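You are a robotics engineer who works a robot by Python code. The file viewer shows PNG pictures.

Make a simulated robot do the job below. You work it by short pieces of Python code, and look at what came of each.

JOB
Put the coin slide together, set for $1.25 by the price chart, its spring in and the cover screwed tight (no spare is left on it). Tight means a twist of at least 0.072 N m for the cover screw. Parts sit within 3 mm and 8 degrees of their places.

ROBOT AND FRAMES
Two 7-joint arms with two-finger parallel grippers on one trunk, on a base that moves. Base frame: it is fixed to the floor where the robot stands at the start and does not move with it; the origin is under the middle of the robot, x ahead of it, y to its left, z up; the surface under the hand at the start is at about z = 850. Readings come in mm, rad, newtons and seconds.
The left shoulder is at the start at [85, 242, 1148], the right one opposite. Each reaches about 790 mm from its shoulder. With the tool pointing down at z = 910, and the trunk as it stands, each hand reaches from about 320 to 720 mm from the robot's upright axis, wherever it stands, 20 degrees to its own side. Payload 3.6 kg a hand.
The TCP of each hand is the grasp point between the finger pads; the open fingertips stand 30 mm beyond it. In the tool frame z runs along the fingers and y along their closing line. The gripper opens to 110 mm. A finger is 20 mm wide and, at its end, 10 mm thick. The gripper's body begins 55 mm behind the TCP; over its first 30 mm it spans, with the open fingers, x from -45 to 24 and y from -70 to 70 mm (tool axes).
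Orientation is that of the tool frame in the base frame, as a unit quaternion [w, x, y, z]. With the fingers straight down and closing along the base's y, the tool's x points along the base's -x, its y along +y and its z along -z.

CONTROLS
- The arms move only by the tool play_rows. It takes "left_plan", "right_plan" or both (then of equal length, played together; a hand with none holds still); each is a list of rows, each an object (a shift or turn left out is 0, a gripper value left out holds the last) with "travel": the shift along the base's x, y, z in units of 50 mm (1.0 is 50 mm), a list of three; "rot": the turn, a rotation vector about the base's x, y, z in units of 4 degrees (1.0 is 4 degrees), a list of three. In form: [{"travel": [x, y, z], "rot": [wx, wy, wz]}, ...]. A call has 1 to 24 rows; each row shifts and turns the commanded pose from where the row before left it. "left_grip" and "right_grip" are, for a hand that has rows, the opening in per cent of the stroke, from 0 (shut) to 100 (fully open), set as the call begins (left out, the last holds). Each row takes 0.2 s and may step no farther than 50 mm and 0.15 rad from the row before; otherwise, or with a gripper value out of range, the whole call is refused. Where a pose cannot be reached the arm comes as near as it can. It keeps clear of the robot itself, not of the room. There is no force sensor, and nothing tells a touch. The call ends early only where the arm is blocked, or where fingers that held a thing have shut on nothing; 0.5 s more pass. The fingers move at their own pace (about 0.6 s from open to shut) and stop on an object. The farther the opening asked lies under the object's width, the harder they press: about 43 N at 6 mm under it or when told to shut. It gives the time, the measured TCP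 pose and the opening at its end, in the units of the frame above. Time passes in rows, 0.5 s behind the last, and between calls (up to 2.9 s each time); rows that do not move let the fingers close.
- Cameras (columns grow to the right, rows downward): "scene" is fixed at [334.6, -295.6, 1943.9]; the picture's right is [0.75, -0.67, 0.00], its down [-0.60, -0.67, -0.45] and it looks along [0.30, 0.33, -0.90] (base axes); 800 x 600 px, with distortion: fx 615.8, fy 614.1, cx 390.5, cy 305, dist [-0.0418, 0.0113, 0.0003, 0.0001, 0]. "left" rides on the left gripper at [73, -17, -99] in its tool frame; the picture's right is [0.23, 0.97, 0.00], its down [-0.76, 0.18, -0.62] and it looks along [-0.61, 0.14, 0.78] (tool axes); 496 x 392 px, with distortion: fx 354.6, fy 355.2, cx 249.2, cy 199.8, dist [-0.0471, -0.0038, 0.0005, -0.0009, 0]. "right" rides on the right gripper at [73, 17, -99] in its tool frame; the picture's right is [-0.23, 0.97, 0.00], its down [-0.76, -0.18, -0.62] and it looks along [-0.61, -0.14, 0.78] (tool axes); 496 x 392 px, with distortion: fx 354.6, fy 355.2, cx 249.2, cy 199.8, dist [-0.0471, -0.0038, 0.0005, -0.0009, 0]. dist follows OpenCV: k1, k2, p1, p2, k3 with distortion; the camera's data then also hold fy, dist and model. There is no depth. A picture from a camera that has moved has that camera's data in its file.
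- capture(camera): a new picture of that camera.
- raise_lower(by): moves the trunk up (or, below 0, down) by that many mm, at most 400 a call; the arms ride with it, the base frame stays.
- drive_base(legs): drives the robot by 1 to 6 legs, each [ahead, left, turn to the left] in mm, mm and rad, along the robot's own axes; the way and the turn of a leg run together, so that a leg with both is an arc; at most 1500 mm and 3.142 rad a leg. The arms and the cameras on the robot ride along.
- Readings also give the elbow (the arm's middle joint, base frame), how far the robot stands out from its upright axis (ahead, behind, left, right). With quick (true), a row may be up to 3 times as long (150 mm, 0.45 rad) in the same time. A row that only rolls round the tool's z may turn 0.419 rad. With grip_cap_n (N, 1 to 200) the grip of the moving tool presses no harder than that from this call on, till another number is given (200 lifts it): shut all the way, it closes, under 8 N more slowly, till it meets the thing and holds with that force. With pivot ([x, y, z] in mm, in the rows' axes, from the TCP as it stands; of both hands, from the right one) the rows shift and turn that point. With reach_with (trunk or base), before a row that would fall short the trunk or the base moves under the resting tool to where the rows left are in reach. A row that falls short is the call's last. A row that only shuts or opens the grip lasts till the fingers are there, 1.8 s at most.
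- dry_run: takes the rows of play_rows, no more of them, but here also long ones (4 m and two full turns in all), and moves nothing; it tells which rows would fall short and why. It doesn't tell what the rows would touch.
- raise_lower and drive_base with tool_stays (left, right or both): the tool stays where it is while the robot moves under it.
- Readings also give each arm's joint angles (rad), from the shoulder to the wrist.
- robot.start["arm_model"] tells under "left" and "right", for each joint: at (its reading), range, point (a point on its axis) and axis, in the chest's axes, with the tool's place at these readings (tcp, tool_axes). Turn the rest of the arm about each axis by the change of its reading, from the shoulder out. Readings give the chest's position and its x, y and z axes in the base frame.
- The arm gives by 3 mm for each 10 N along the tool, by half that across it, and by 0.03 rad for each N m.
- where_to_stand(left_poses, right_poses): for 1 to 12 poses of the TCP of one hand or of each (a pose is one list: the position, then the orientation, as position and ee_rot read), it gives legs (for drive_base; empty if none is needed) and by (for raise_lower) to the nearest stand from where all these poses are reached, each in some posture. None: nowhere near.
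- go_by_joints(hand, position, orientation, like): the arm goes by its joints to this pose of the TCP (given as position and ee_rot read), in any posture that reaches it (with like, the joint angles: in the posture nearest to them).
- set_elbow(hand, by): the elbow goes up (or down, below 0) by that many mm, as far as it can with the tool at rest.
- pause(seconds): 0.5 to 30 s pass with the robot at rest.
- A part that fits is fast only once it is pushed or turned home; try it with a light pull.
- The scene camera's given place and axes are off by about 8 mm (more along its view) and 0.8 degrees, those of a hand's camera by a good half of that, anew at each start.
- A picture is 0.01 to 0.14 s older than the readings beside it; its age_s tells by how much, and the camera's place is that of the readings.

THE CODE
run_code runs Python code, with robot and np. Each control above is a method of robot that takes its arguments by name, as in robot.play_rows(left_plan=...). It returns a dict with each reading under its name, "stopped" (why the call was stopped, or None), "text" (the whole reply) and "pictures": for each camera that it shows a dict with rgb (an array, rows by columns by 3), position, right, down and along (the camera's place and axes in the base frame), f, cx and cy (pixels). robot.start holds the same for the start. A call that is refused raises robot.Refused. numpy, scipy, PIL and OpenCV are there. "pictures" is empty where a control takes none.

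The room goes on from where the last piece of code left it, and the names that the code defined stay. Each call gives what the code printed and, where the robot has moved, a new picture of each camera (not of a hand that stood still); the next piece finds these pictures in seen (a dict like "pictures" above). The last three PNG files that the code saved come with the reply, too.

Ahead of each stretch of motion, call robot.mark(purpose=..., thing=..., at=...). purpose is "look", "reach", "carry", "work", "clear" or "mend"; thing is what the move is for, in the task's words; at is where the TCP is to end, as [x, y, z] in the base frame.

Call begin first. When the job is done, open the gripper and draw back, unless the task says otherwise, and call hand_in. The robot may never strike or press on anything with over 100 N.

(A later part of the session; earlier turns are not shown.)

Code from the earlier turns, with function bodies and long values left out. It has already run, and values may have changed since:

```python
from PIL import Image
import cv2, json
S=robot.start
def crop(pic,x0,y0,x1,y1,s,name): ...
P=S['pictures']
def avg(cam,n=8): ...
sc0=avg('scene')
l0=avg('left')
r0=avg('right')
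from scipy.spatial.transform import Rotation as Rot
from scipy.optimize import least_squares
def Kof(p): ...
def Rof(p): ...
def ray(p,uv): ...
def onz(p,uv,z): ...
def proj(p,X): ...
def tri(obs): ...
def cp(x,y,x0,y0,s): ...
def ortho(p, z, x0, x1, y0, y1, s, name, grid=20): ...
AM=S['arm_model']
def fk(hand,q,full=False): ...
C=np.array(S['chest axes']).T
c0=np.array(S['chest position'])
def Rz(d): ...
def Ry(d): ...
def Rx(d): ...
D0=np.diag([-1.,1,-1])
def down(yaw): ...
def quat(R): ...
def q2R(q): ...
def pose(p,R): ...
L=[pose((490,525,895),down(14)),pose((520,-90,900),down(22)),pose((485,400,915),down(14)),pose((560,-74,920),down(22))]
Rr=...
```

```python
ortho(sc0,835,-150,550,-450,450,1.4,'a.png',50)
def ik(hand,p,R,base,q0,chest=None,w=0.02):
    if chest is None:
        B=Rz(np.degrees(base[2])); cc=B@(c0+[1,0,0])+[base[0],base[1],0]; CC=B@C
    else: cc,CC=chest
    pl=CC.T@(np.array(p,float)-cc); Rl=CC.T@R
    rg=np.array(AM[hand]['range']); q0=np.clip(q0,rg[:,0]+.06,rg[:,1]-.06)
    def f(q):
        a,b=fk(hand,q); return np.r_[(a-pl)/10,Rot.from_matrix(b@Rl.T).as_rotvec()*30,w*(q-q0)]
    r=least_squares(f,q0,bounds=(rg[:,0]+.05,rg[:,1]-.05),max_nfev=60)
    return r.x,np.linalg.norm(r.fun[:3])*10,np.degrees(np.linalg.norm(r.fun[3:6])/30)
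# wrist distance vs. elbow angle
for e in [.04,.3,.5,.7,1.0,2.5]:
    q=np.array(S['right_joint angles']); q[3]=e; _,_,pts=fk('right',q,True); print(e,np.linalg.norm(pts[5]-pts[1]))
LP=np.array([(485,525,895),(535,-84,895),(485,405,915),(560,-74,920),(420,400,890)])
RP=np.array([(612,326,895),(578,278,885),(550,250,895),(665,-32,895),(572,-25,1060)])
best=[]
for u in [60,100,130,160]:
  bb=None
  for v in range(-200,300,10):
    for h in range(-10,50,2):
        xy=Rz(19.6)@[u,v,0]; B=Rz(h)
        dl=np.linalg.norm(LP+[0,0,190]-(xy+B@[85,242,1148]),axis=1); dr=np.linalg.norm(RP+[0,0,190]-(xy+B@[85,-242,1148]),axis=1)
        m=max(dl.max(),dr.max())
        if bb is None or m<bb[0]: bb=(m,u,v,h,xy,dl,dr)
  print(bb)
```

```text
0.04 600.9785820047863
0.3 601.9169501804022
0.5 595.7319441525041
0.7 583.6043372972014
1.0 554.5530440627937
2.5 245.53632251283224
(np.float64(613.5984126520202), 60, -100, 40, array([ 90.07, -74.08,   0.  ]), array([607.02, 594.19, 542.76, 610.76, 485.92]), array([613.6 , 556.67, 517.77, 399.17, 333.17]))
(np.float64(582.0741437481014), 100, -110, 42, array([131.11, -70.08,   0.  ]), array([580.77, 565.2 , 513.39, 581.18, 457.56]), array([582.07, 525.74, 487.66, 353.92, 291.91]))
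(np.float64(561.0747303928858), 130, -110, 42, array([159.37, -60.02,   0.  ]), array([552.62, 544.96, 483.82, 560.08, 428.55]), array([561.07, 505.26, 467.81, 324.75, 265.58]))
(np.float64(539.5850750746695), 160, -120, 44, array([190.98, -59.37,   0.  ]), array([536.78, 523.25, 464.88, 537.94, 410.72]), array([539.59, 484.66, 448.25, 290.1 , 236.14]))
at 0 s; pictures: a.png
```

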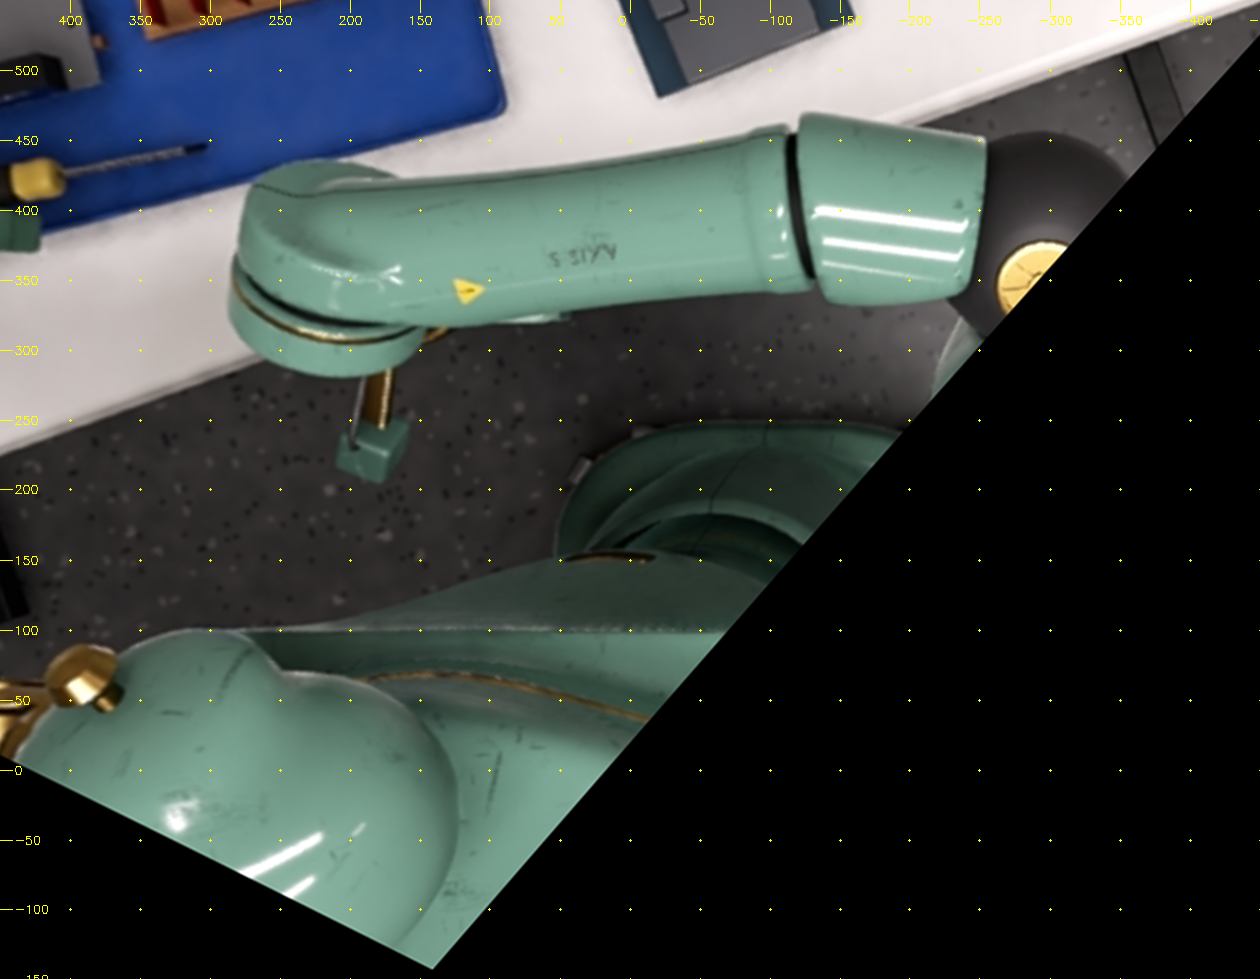

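```python
qR0=np.array(S['right_joint angles']); qL0=np.array(S['left_joint angles'])
for base in [(50,215,np.radians(30)),(55,200,np.radians(25))]:
  print(base)
  for n,p,R in [('slide',(490,525,895),down(14)),('slide up',(440,510,1020),down(14)),('house',(535,-84,895),down(22)),('cover',(485,405,915),down(14)),('spring',(578,278,885),down(104)),('spring2',(578,278,885),down(-76)),('screw',(612,326,895),down(14)),('sp in',(665,-32,895),down(22)),('drvL',(572,-25,1060),down(22)),('drvR',(602,-100,1060),down(22)),('hand',(480,230,1120),down(30))]:
    print(n,*ik('right',p,R,base,qR0))
```

```text
(50, 215, np.float64(0.5235987755982988))
slide [ 1.76 -0.05 -1.82  1.12 -1.93  1.61 -2.19] 0.0003231302660714781 3.05659005187878e-05
slide up [ 2.02  0.   -1.72  1.36 -1.84  1.8  -2.1 ] 0.00018635204173057045 1.9864899083325817e-05
house [ 0.25  2.19 -0.87  2.21 -1.57  0.73 -2.95] 2.845393506393983 0.7196366967565279
cover [ 1.84  0.36 -1.81  1.74 -2.01  1.61 -1.97] 8.130182798674968e-05 9.149151228619613e-06
spring [ 2.23  0.48 -2.52  2.11 -2.03  0.89 -2.95] 52.826822367899865 13.108377812173925
spring2 [ 1.64  0.79 -1.66  1.84 -2.21  1.71 -0.76] 0.00021862291826982636 5.601466914005834e-05
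screw [ 1.82  0.61 -1.87  1.58 -1.98  1.56 -2.37] 0.0007663846485356467 0.0001852285723543141
sp in [ 2.38  1.44 -2.52  1.84 -2.09  1.46 -2.95] 33.90857391088278 6.657707464109835
drvL [ 2.92  1.47 -2.5   2.19 -2.16  2.15 -2.95] 78.46904655687041 7.631811879473214
drvR [ 0.46  2.31 -0.59  2.17 -1.57  1.17 -2.95] 55.579099924050055 12.88756585599616
hand [ 2.34  0.9  -1.67  2.15 -1.77  2.06 -2.58] 0.0001753667025698624 1.38678399106654e-05
(55, 200, np.float64(0.4363323129985824))
slide [ 1.72 -0.27 -1.78  0.85 -1.97  1.67 -2.35] 0.0009363568784887576 0.00019413017241933335
slide up [ 2.01 -0.19 -1.72  1.14 -1.82  1.81 -2.21] 0.0003330577800994092 4.0185488955418596e-05
house [ 0.4   1.94 -0.72  2.2  -1.85  1.15 -2.95] 0.0029384795966438345 0.0007451068354732794
cover [ 1.83  0.18 -1.8   1.59 -1.98  1.61 -2.04] 0.00011028965103455815 1.1895872959797647e-06
spring [ 2.24  0.3  -2.52  2.03 -1.93  0.78 -2.95] 50.56397018828883 13.637699125245332
spring2 [ 1.65  0.61 -1.66  1.71 -2.21  1.73 -0.79] 0.00019329215357537737 5.201666658593763e-05
screw [ 1.8   0.42 -1.85  1.43 -1.96  1.57 -2.42] 0.0010920371281123394 0.0002682728021555715
sp in [ 2.33  1.25 -2.52  1.8  -1.92  1.35 -2.95] 18.102255341259482 4.268926176104417
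drvL [ 2.9   1.36 -2.52  2.17 -2.    1.99 -2.95] 42.77988175660812 5.575764965905271
drvR [ 2.84  1.4  -2.52  2.08 -2.12  1.98 -2.95] 93.98417170701279 12.19122635698709
hand [ 2.3   0.72 -1.65  2.05 -1.74  2.   -2.57] 0.00013285553041518988 1.4366505055953905e-05
at 0 s; pictures: none, as the robot has not moved
```

```python
base=(50,215,np.radians(30))
q=qR0.copy(); q[6]=0.5
for n,p,R in [('slide',(490,525,895),down(194)),('slide up',(440,510,1020),down(194)),('house',(535,-84,895),down(202)),('cover',(485,405,915),down(194)),('spring',(578,278,885),down(104)),('spring2',(578,278,885),down(-76)),('screw',(612,326,895),down(194)),('sp in',(665,-32,895),down(202)),('drvL',(572,-25,1060),down(202)),('drvR',(602,-100,1060),down(202)),('hand',(480,230,1120),down(210))]:
    print(n,*ik('right',p,R,base,q))
def horiz(phi,up=1):
    z=np.array([np.cos(np.radians(phi)),np.sin(np.radians(phi)),0]); x=np.array([0,0,up*1.]); return np.c_[x,np.cross(z,x),z]
def slerp(R0,R1,t): return Rot.from_rotvec(Rot.from_matrix(R1@R0.T).as_rotvec()*t).as_matrix()@R0
pL=Rz(30)@[369,293,1154]+[50,215,0]
for yaw,up in [(-80,1),(100,-1)]:
  for phi in [-30,10]:
    q=qL0.copy(); way=[(pL,down(30)),(np.array([420,400,890.]),down(yaw)),(np.array([470,270,1040.]),horiz(phi,up))]
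    print(yaw,phi)
    for (a,Ra),(b,Rb) in zip(way[:-1],way[1:]):
        for t in np.linspace(0,1,9)[1:]:
            q,e,er=ik('left',a+(b-a)*t,slerp(Ra,Rb,t),base,q)
            if t in(.5,1) or e>1: print('  ',t,q,round(e,1),round(er,1))
```

```text
slide [ 1.74 -0.04 -1.78  1.12 -1.99  1.65  0.94] 0.000243701670773518 1.80229987440806e-05
slide up [ 1.99  0.   -1.68  1.36 -1.89  1.83  1.03] 0.00013088773515749043 1.5220596386334753e-05
house [ 1.7   1.97 -1.76  2.19 -2.18  1.63 -0.11] 0.0003076115606265746 3.620621279987787e-05
cover [ 1.78  0.37 -1.74  1.74 -2.08  1.69  1.14] 0.00011730682123514436 2.7807903039857196e-05
spring [ 1.48  0.79 -1.45  1.84 -2.37  1.88  2.28] 0.0023141768610857975 0.0006695131217731699
spring2 [ 1.89  0.75 -1.98  1.84 -1.98  1.46 -0.65] 0.0018300109691828932 0.00043631171378778966
screw [ 1.78  0.62 -1.81  1.58 -2.03  1.6   0.76] 8.521150943844535e-05 1.4573943153590496e-05
sp in [ 1.86  1.53 -1.89  1.73 -2.09  1.63 -0.14] 0.00018420739178365704 2.210216035505683e-05
drvL [ 1.92  1.7  -1.37  2.09 -2.34  2.44 -0.38] 0.00043328095571230766 5.0448299473965316e-05
drvR [ 1.7   1.79 -1.2   1.88 -2.36  2.39 -0.65] 0.0004701704380029874 6.933480419467613e-05
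hand [ 2.31  0.9  -1.63  2.15 -1.79  2.09  0.56] 0.00011035829091776009 7.468267806928719e-06
-80 -30
   0.5 [-0.81  2.52  1.16  2.18  2.38 -1.52  0.89] 0.0 0.0
   0.625 [-1.1   2.52  1.37  2.17  2.24 -1.65  0.81] 18.5 2.2
   0.75 [-1.1   2.52  1.28  2.19  2.11 -1.47  0.5 ] 51.6 5.9
   0.875 [-1.1   2.52  1.21  2.2   2.   -1.32  0.22] 87.5 9.5
   1.0 [-1.1   2.52  1.14  2.21  1.9  -1.18 -0.06] 126.0 12.9
   0.125 [-1.1   2.52  1.19  2.3   1.67 -1.23 -0.09] 131.1 13.5
   0.25 [-1.1   2.52  1.21  2.38  1.44 -1.26 -0.15] 135.5 14.0
   0.375 [-1.1   2.52  1.21  2.45  1.19 -1.26 -0.25] 138.5 14.2
   0.5 [-1.1   2.52  1.19  2.46  0.93 -1.2  -0.4 ] 139.0 14.2
   0.625 [-1.1   2.52  1.16  2.46  0.63 -1.1  -0.55] 137.9 13.8
   0.75 [-1.1   2.52  1.12  2.46  0.32 -0.99 -0.67] 135.8 12.5
   0.875 [-1.1   2.52  1.1   2.46  0.04 -0.9  -0.77] 134.5 10.4
   1.0 [-1.1   2.52  1.1   2.42 -0.26 -0.74 -0.85] 134.3 8.4
-80 10
   0.5 [-0.81  2.52  1.16  2.18  2.38 -1.52  0.89] 0.0 0.0
   0.625 [-1.1   2.52  1.37  2.17  2.24 -1.65  0.81] 18.5 2.2
   0.75 [-1.1   2.52  1.28  2.19  2.11 -1.47  0.5 ] 51.6 5.9
   0.875 [-1.1   2.52  1.21  2.2   2.   -1.32  0.22] 87.5 9.5
   1.0 [-1.1   2.52  1.14  2.21  1.9  -1.18 -0.06] 126.0 12.9
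   0.125 [-1.1   2.52  1.2   2.29  1.76 -1.3  -0.04] 140.0 15.0
   0.25 [-1.1   2.52  1.25  2.36  1.61 -1.41 -0.06] 154.2 17.1
   0.375 [-1.1   2.52  1.28  2.43  1.46 -1.5  -0.12] 167.5 18.9
   0.5 [-1.1   2.52  1.28  2.46  1.28 -1.53 -0.24] 178.5 20.6
   0.625 [-1.1   2.52  1.27  2.46  1.08 -1.5  -0.42] 187.1 21.9
   0.75 [-1.1   2.52  1.24  2.46  0.82 -1.43 -0.6 ] 192.5 22.6
   0.875 [-1.1   2.52  1.21  2.46  0.55 -1.35 -0.75] 194.0 22.6
   1.0 [-1.1   2.52  1.17  2.46  0.28 -1.26 -0.89] 192.4 21.8
100 -30
   0.5 [-0.81  2.52  1.16  2.18  2.38 -1.52  2.46] 0.0 0.0
   0.625 [-1.1   2.52  1.37  2.17  2.24 -1.65  2.77] 18.5 2.2
   0.75 [-1.1   2.52  1.28  2.19  2.11 -1.47  2.86] 51.6 5.9
   0.875 [-1.1   2.52  1.2   2.19  2.   -1.31  2.95] 87.3 9.6
   1.0 [-1.1   2.52  1.12  2.16  1.96 -1.14  2.95] 124.7 14.0
   0.125 [-1.1   2.52  1.18  2.26  1.72 -1.2   2.95] 129.9 14.3
   0.25 [-1.1   2.52  1.22  2.36  1.46 -1.24  2.95] 135.0 14.3
   0.375 [-1.1   2.52  1.21  2.45  1.19 -1.26  2.9 ] 138.5 14.2
   0.5 [-1.1   2.52  1.19  2.46  0.93 -1.2   2.74] 139.0 14.2
   0.625 [-1.1   2.52  1.16  2.46  0.63 -1.1   2.59] 137.9 13.8
   0.75 [-1.1   2.52  1.12  2.46  0.33 -0.99  2.48] 135.9 12.5
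   0.875 [-1.1   2.52  1.1   2.46  0.04 -0.9   2.37] 134.5 10.4
   1.0 [-1.1   2.52  1.1   2.42 -0.26 -0.74  2.29] 134.4 8.4
100 10
   0.5 [-0.81  2.52  1.16  2.18  2.38 -1.52  2.46] 0.0 0.0
   0.625 [-1.1   2.52  1.37  2.17  2.24 -1.65  2.77] 18.5 2.2
   0.75 [-1.1   2.52  1.28  2.19  2.11 -1.47  2.86] 51.6 5.9
   0.875 [-1.1   2.52  1.2   2.19  2.   -1.31  2.95] 87.3 9.6
   1.0 [-1.1   2.52  1.12  2.16  1.96 -1.14  2.95] 124.7 14.0
   0.125 [-1.1   2.52  1.19  2.22  1.81 -1.25  2.95] 137.9 16.5
   0.25 [-1.1   2.52  1.25  2.31  1.65 -1.36  2.95] 151.9 18.4
   0.375 [-1.1   2.52  1.28  2.4   1.47 -1.46  2.95] 165.8 19.7
   0.5 [-1.1   2.52  1.28  2.46  1.28 -1.53  2.9 ] 178.5 20.6
   0.625 [-1.1   2.52  1.27  2.46  1.08 -1.5   2.72] 187.1 21.9
   0.75 [-1.1   2.52  1.24  2.46  0.82 -1.43  2.55] 192.5 22.6
   0.875 [-1.1   2.52  1.21  2.46  0.55 -1.35  2.39] 194.1 22.6
   1.0 [-1.1   2.52  1.17  2.46  0.28 -1.26  2.25] 192.5 21.8
at 0 s; pictures: none, as the robot has not moved
```

```python
LOG=[]; V={}
def show(r):
    print(r['text'] if r['stopped'] else '', end='')
    print('t',r.get('time_s'),'R',r['right_position'],r['right_ee_rot'],'w',r['right_gripper_width'],'q',r['right_joint angles'],'chest',r['chest position'])
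th=np.radians(30); Vm=np.array([[np.sin(th),-(1-np.cos(th))],[1-np.cos(th),np.sin(th)]])/th
al=np.linalg.solve(Vm,[50,215])
V['r0']=dict(pic=r0,r=S,hand='right'); V['l0']=dict(pic=l0,r=S,hand='left')
robot.mark(purpose='reach',thing='coin slide',at=[357,383,1110])
r=robot.drive_base(legs=[[float(al[0]),float(al[1]),float(th)]])
print(r['text']); LOG.append(r); last=r
```

```text
time_s: 2.2
left_position: [224.0, 655.8, 1153.8]
left_ee_rot: [0.001, -0.26, 0.966, -0.001]
left_gripper_width: 110.2
left_joint angles: [-0.049, 2.194, 0.654, 2.103, 2.861, -1.866, 1.398]
left_elbow: [-57.8, 711.9, 1333.4]
right_position: [355.6, 385.0, 1109.8]
right_ee_rot: [0.0, -0.259, 0.966, -0.001]
right_gripper_width: 110.0
right_joint angles: [2.211, 0.271, -1.508, 1.96, -1.705, 1.909, -2.054]
right_elbow: [513.1, 141.7, 1288.3]
trunk travel left (down, up): [-265.0, 498.0]
robot x, y, heading: [48.7, 217.8, 0.525]
stands out: [432.0, 309.0, 564.0, 350.0]
chest position: [106.4, 251.1, 1152.3]
chest axes: [[0.8521, 0.4909, -0.1816], [-0.4993, 0.8664, -0.0008], [0.1569, 0.0913, 0.9834]]
at 2 s; pictures: scene, right, left
```

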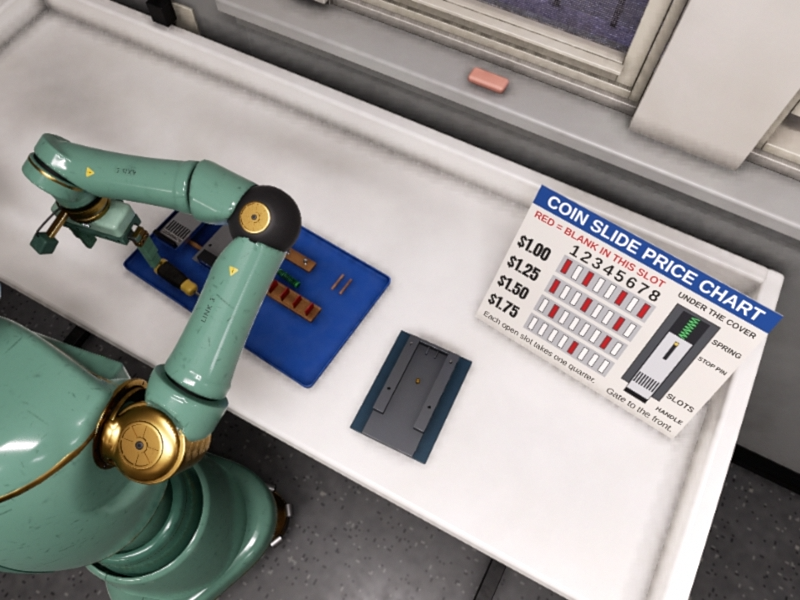

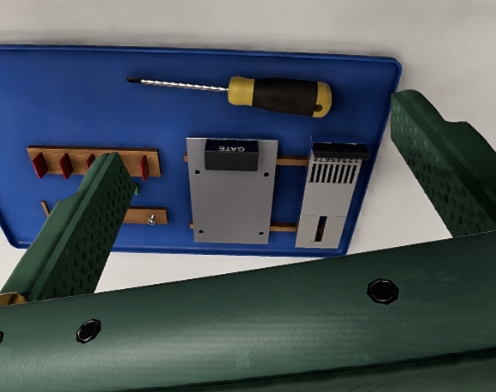

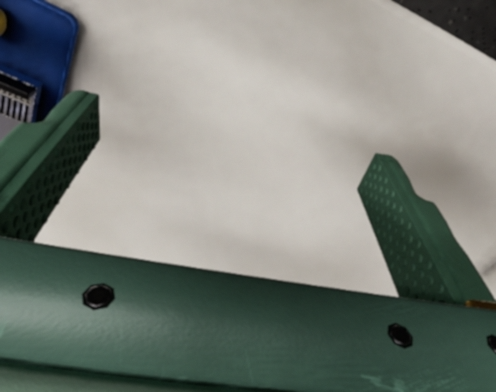

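```python
def snap(name,hand='right',n=6):
    p=avg(hand,n); V[name]=dict(pic=p,r=last,hand=hand,cmd=(CMD[hand][0].copy(),CMD[hand][1].copy())); return p
CMD={h:[np.array(last[h+'_position'],float),q2R(last[h+'_ee_rot'])] for h in ['left','right']}
r1=snap('r1')
print(r1['position'],seen['right']['position'],r0['position'],P['right']['position'])
crop(r1,110,60,370,260,5,'a.png')
def mkrows(p0,R0,way,step=40,rstep=7.5,ease=True):
    rows=[]
    for w in way:
        p1=np.array(w[0],float); R1=R0 if w[1] is None else w[1]
        rv=np.degrees(Rot.from_matrix(R1@R0.T).as_rotvec()); d=p1-p0
        n=w[2] if len(w)>2 else int(max(1,np.ceil(np.linalg.norm(d)/step),np.ceil(np.linalg.norm(rv)/rstep)))
        rows+=[{'travel':[float(a) for a in d/n/50],'rot':[float(a) for a in rv/n/4]}]*n
        p0,R0=p1,R1
    return rows,p0,R0
def go(way,hand='right',grip=None,dry=False,step=40,rstep=7.5,**kw):
    global last
    rows,p,R=mkrows(*CMD[hand],way,step,rstep)
    a={hand+'_plan':rows}
    if dry:
        r=robot.dry_run(**a); print(len(rows),r['text']); return r
    if grip is not None: a[hand+'_grip']=float(np.clip(grip/110*100,0,100))
    r=robot.play_rows(**a,**kw); last=r; CMD[hand]=[p,R]; r['cmd']=(hand,p.copy(),R.copy()); LOG.append(r)
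    rep(r,hand); return r
def rep(r,hand):
    p,R=CMD[hand]
    if r['stopped']: print('STOPPED',r['stopped'])
    print('t',r['time_s'],hand,'cmd',p,'meas-cmd',np.array(r[hand+'_position'])-p,'rot err',np.degrees(Rot.from_matrix(q2R(r[hand+'_ee_rot'])@R.T).as_rotvec()),'w',r[hand+'_gripper_width'],'q',np.array(r[hand+'_joint angles']),'chest',r['chest position'])
go([((455,500,1040),down(-70))],dry=True)
```

```text
[ 284.4  363.7 1207.2] [ 284.4  363.7 1207.2] [ 275.3    9.2 1206.6] [ 275.3    9.2 1206.6]
14 every row is in reach
at 2 s; pictures: scene, a.png
```

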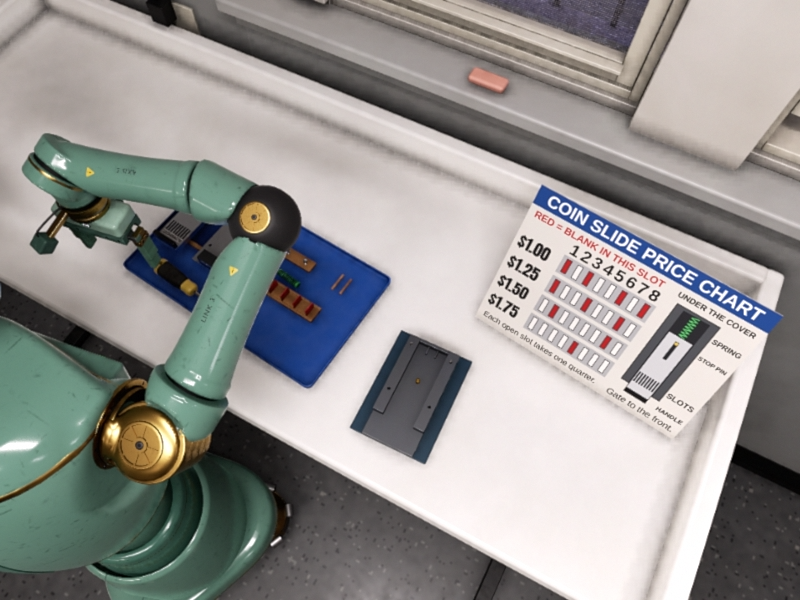

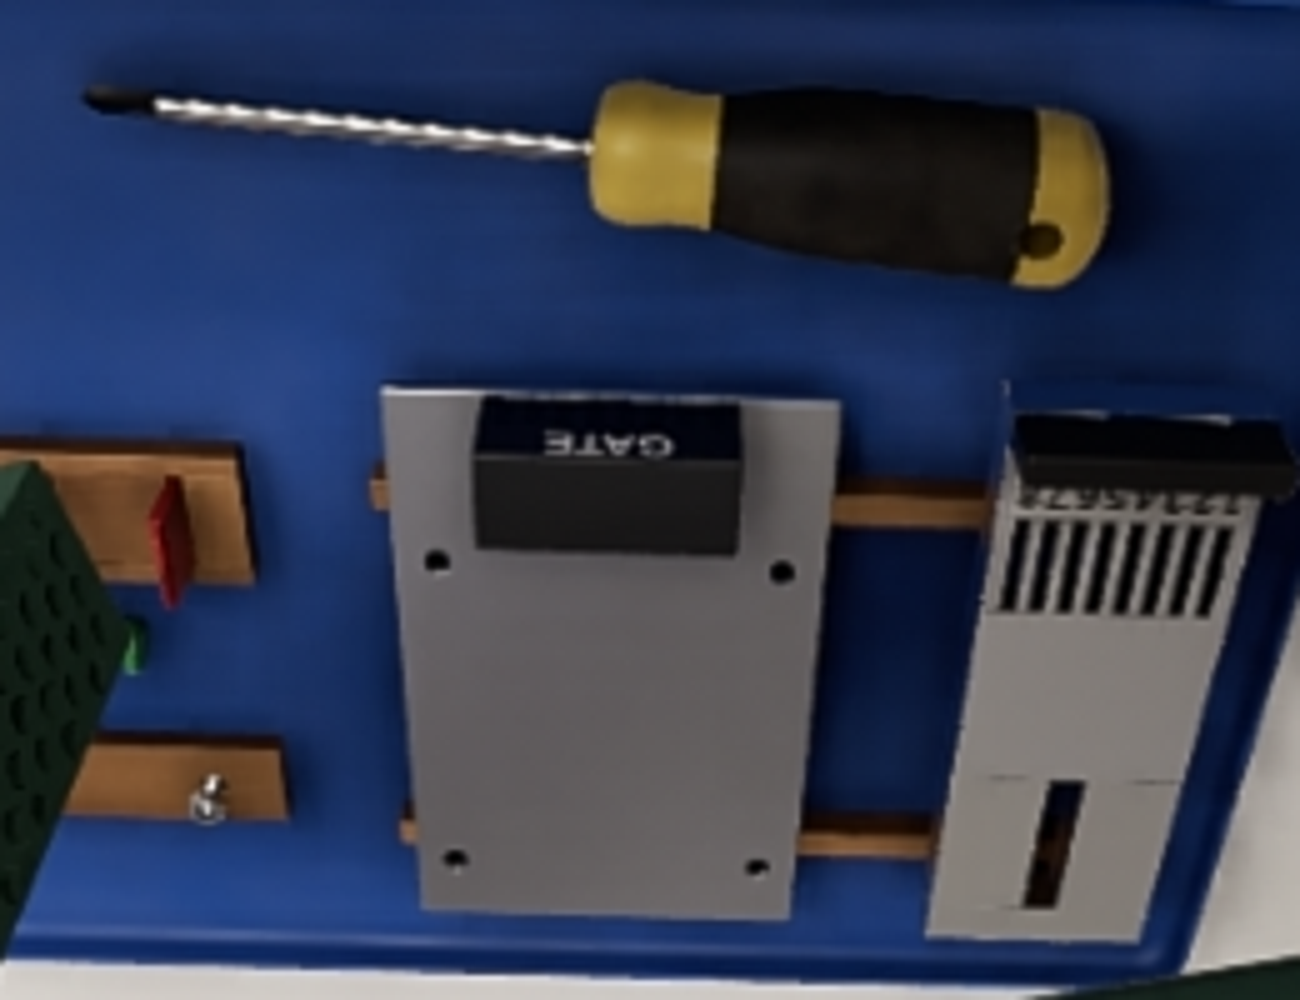

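```python
robot.mark(purpose='reach',thing='slide',at=[490,525,895])
go([((460,490,1030),down(-72))])
r2=snap('r2'); crop(r2,0,0,496,310,3,'a.png')
```

```text
t 5.6 right cmd [ 460.  490. 1030.] meas-cmd [ 1.5 -1.8 -0.3] rot err [ 0.03 -0.16 -0.27] w 110.0 q [ 1.98  0.09 -1.64  1.42 -1.95  1.9  -0.65] chest [107.3, 249.9, 1150.7]
at 6 s; pictures: scene, right, a.png
```

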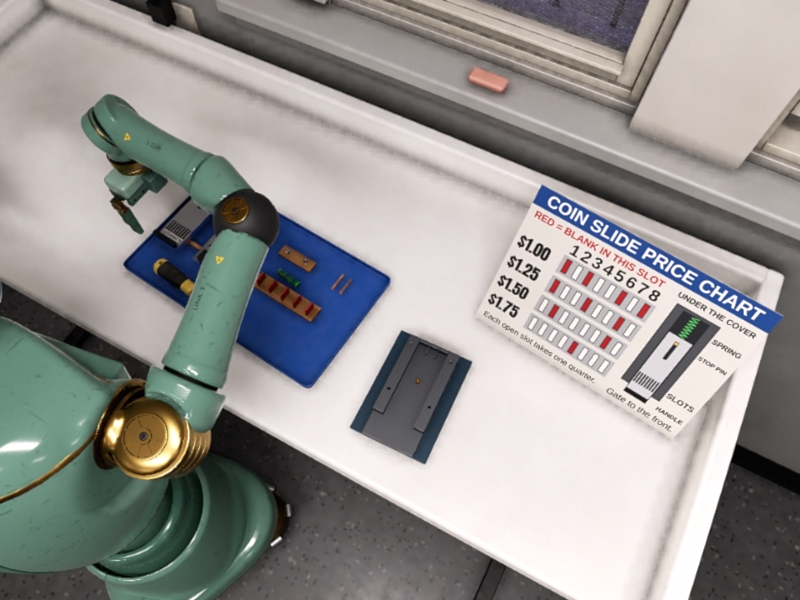

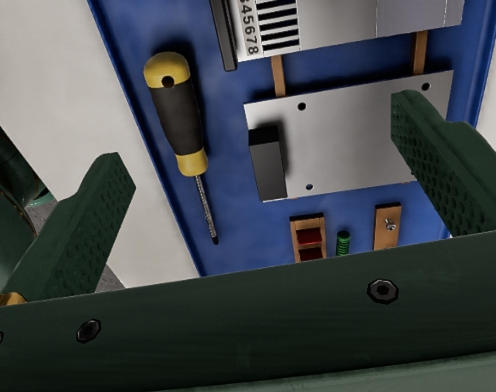

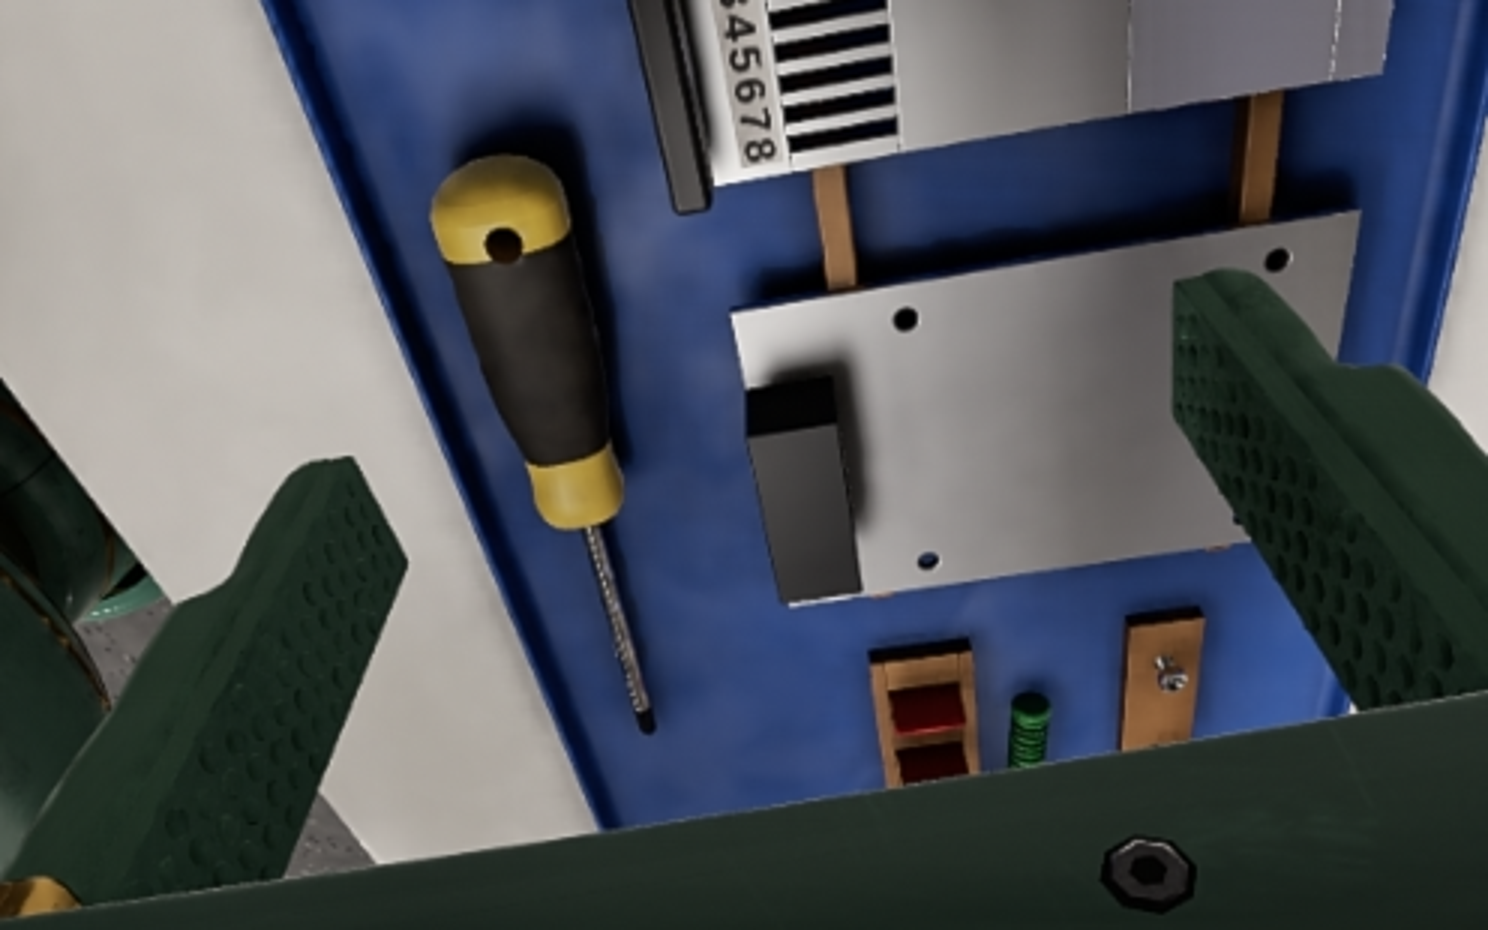

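```python
for n,a,b in [('cFL',(782,572),(905,319)),('cFR',(437,561),(928,560)),('cBL',(757,867),(1277,260)),('corFL',(841,401),(731,313)),('corBL',(791,919),(1361,210)),('slideBR',(927,936),(1384,73)),('slot8 back',(1006,611),(897,126))]:
    print(n,*tri([(r1,cp(*a,110,60,5)),(r2,cp(*b,0,0,3))]))
print(onz(r1,[cp(927,936,110,60,5),cp(1142,942,110,60,5),cp(1006,611,110,60,5),cp(1203,617,110,60,5)],880))
go([((495,527,965),down(-166))],grip=84)
r3=snap('r3'); crop(r3,0,0,496,310,3,'a.png')
```

```text
cFL [507.04 450.76 857.95] [0.23, 0.34]
cFR [527.95 371.6  857.53] [0.12, 0.16]
cBL [602.23 475.29 856.68] [0.41, 0.71]
corFL [460.22 448.75 857.5 ] [0.51, 0.71]
corBL [618.86 490.5  856.83] [0.65, 1.19]
slideBR [604.78 524.57 867.07] [0.8, 1.61]
slot8 back [495.42 502.03 868.4 ] [0.16, 0.28]
[[591.3  518.65 880.  ]
 [576.97 574.23 880.  ]
 [488.03 497.38 880.  ]
 [476.41 541.15 880.  ]]
t 8.7 right cmd [495. 527. 965.] meas-cmd [ 1.  -1.7 -0.2] rot err [-0.2  -0.26 -0.11] w 84.2 q [ 1.77 -0.02 -1.57  1.13 -2.19  1.93  0.81] chest [107.5, 249.9, 1150.7]
at 9 s; pictures: scene, right, a.png
```

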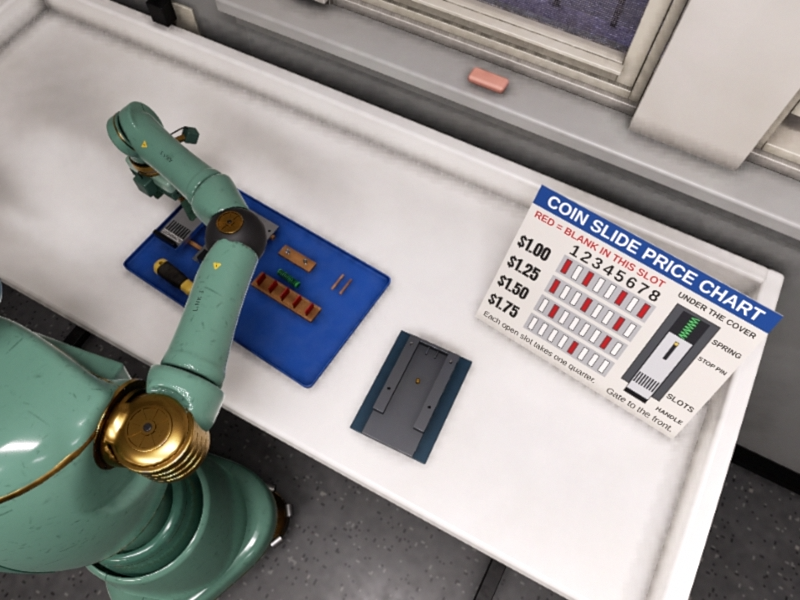

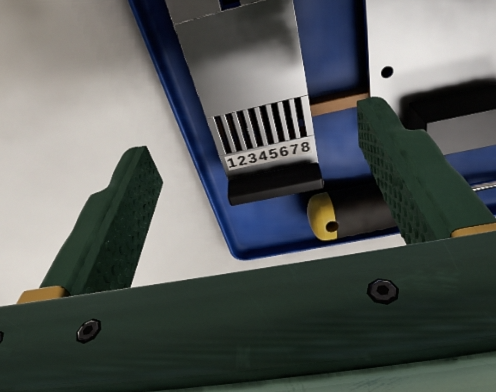

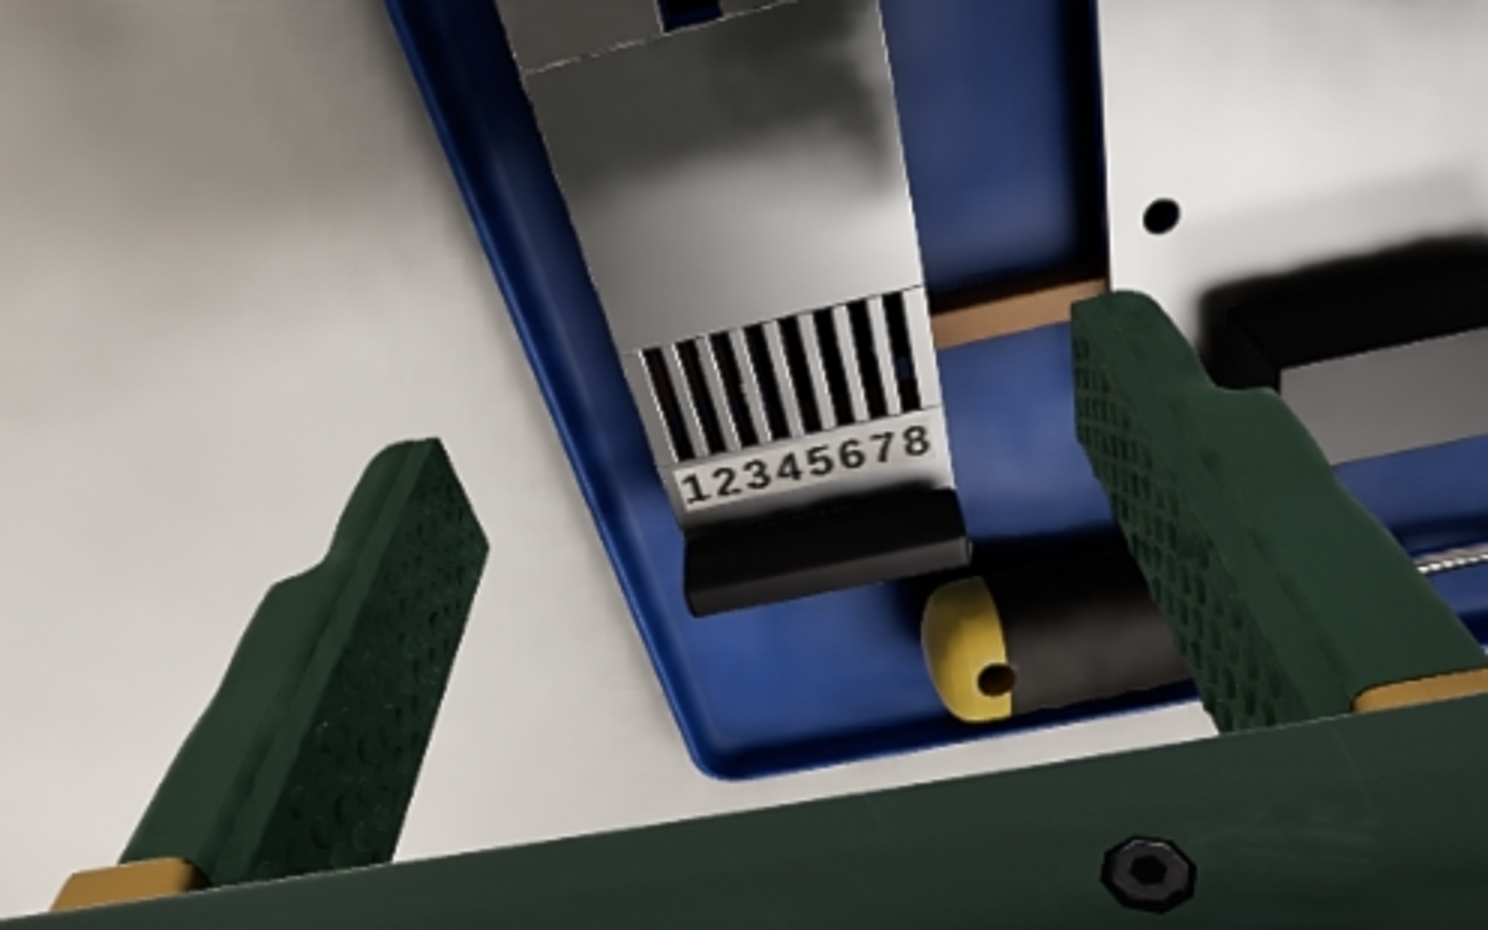

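```python
camT={'right':np.array([73,17,-99.]),'left':np.array([73,-17,-99.])}
for k in ['r0','r1','r2','r3']:
    v=V[k]; r=v['r']; Rt=q2R(r['right_ee_rot']); p=np.array(r['right_position'])
    CC=np.array(r['chest axes']).T; a,b=fk('right',r['right_joint angles'])
    print(k,'cam in tool',Rt.T@(v['pic']['position']-p),np.degrees(Rot.from_matrix(Rt.T@Rof(v['pic'])).as_rotvec()),'chest by fk',p-CC@a,r['chest position'],'rot',np.degrees(Rot.from_matrix(CC@b@Rt.T).as_rotvec()),r['robot x, y, heading'],r['chest axes'][0])
def tiles(items,name='a.png',h=12,s=12,cols=5):
    # items: (pic,uv,label) -> enlarged tiles with a cross at uv
    T=[]
    for p,uv,lab in items:
        n=2*h*s; g=(np.arange(n)-n/2)/s
        X,Y=np.meshgrid(g+uv[0],g+uv[1])
        im=cv2.remap(np.asarray(p['rgb'],np.float32),X.astype(np.float32),Y.astype(np.float32),cv2.INTER_CUBIC).clip(0,255)
        lo,hi=im.min(),im.max(); im=(((im-lo)/(hi-lo+1e-6))**0.8*255).astype(np.uint8).copy()
        c=n//2
        for d in [(1,0),(-1,0),(0,1),(0,-1)]: cv2.line(im,(c+d[0]*5,c+d[1]*5),(c+d[0]*s*2,c+d[1]*s*2),(255,0,255),1)
        cv2.putText(im,lab,(3,14),0,.5,(255,255,0),1); im[-1]=255; im[:,-1]=255; T.append(im)
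    while len(T)%cols: T.append(np.zeros_like(T[0]))
    Image.fromarray(np.vstack([np.hstack(T[i:i+cols]) for i in range(0,len(T),cols)])).save(name)
V['sc']=dict(pic=sc0,hand='scene')
OBS={}
def ob(view,name,uv): OBS[(view,name)]=np.array(uv,float)
def blob(p,uv,rad):
    g=np.asarray(p['rgb'],float).mean(2); uv=np.array(uv,float)
    for it in range(4):
        Y,X=np.mgrid[:g.shape[0],:g.shape[1]]; d=np.hypot(X-uv[0],Y-uv[1]); m=d<rad; bg=np.median(g[(d>=rad)&(d<rad+1.5)]); lo=g[m].min()
        w=np.clip((bg-g[m])/(bg-lo)*1.6-0.3,0,1); uv=np.array([(w*X[m]).sum(),(w*Y[m]).sum()])/w.sum()
    return uv
for n,a in [('cFL',(782,572)),('cFR',(437,561)),('cBL',(757,867)),('cBR',(456,859))]: ob('r1',n,blob(r1,cp(*a,110,60,5),4))
for n,a in [('cFL',(905,319)),('cFR',(928,560)),('cBL',(1277,260))]: ob('r2',n,blob(r2,cp(*a,0,0,3),6))
ob('r3','cFL',blob(r3,cp(1161,216,0,0,3),8))
for n,a in [('corFL',(841,401)),('corBL',(791,919)),('corBR',(421,910)),('corFR',(382,389)),('sBR',(927,936)),('sBL',(1142,942)),('s8b',(1006,611)),('s1b',(1203,617)),('s8f',(1023,520)),('s1f',(1226,527)),('pinF',(1068,781)),('pinB',(1041,908)),('gateBL',(738,555)),('gateBR',(477,548)),('gateFL',(743,459)),('drvhole',(1041,241))]: ob('r1',n,cp(*a,110,60,5))
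for n,a in [('corFL',(731,313)),('corBL',(1361,210)),('corFR',(790,608)),('sBR',(1384,73)),('s8b',(897,126)),('s8f',(789,143)),('gateBL',(836,423)),('gateBR',(862,590)),('gateFL',(748,437)),('drvhole',(504,246))]: ob('r2',n,cp(*a,0,0,3))
for n,a in [('s8b',(892,293)),('s8f',(911,411)),('s1b',(650,349)),('s1f',(686,461)),('pinF',(693,27)),('gateBL',(1281,370)),('drvhole',(996,680))]: ob('r3',n,cp(*a,0,0,3))
tiles([(V[v]['pic'],uv,v+' '+n) for (v,n),uv in OBS.items() if v=='r1'],'a.png',h=10,cols=6)
tiles([(V[v]['pic'],uv,v+' '+n) for (v,n),uv in OBS.items() if v!='r1'],'b.png',h=10,cols=6)
FO=[('r2',(1,-1),cp(353,456,0,0,3)),('r2',(-1,-1),cp(408,563,0,0,3)),('r2',(1,1),cp(1173,282,0,0,3)),('r2',(-1,1),cp(1173,412,0,0,3)),('r3',(1,-1),cp(439,437,0,0,3)),('r3',(-1,-1),cp(489,546,0,0,3)),('r3',(1,1),cp(1071,303,0,0,3)),('r3',(-1,1),cp(1077,432,0,0,3))]
tiles([(V[v]['pic'],uv,v+str(n)) for v,n,uv in FO],'c.png',h=14,cols=4)
```

```text
r0 cam in tool [ 74.53  17.55 -96.55] [-27.45 -34.52  98.57] chest by fk [  67.42   -0.24 1151.23] [65.3, 1.7, 1151.8] rot [ 0.04 -0.11  0.16] [-1.0, 0.3, -0.001] [0.9834, 0.0, -0.1812]
r1 cam in tool [ 72.36  16.99 -97.4 ] [-27.32 -34.48  98.85] chest by fk [ 107.04  251.33 1151.77] [106.4, 251.1, 1152.3] rot [ 0.04  0.15 -0.02] [48.7, 217.8, 0.525] [0.8521, 0.4909, -0.1816]
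r2 cam in tool [ 74.97  17.84 -96.98] [-27.46 -34.61  98.82] chest by fk [ 108.15  249.49 1149.83] [107.3, 249.9, 1150.7] rot [ 0.01 -0.12 -0.04] [48.7, 217.4, 0.523] [0.8523, 0.4905, -0.1818]
r3 cam in tool [ 73.84  17.27 -96.17] [-27.44 -34.59  98.75] chest by fk [ 107.75  250.59 1151.01] [107.5, 249.9, 1150.7] rot [-0.02  0.04 -0.03] [48.7, 217.4, 0.523] [0.8523, 0.4905, -0.1819]
at 9 s; pictures: a.png, b.png, c.png
```

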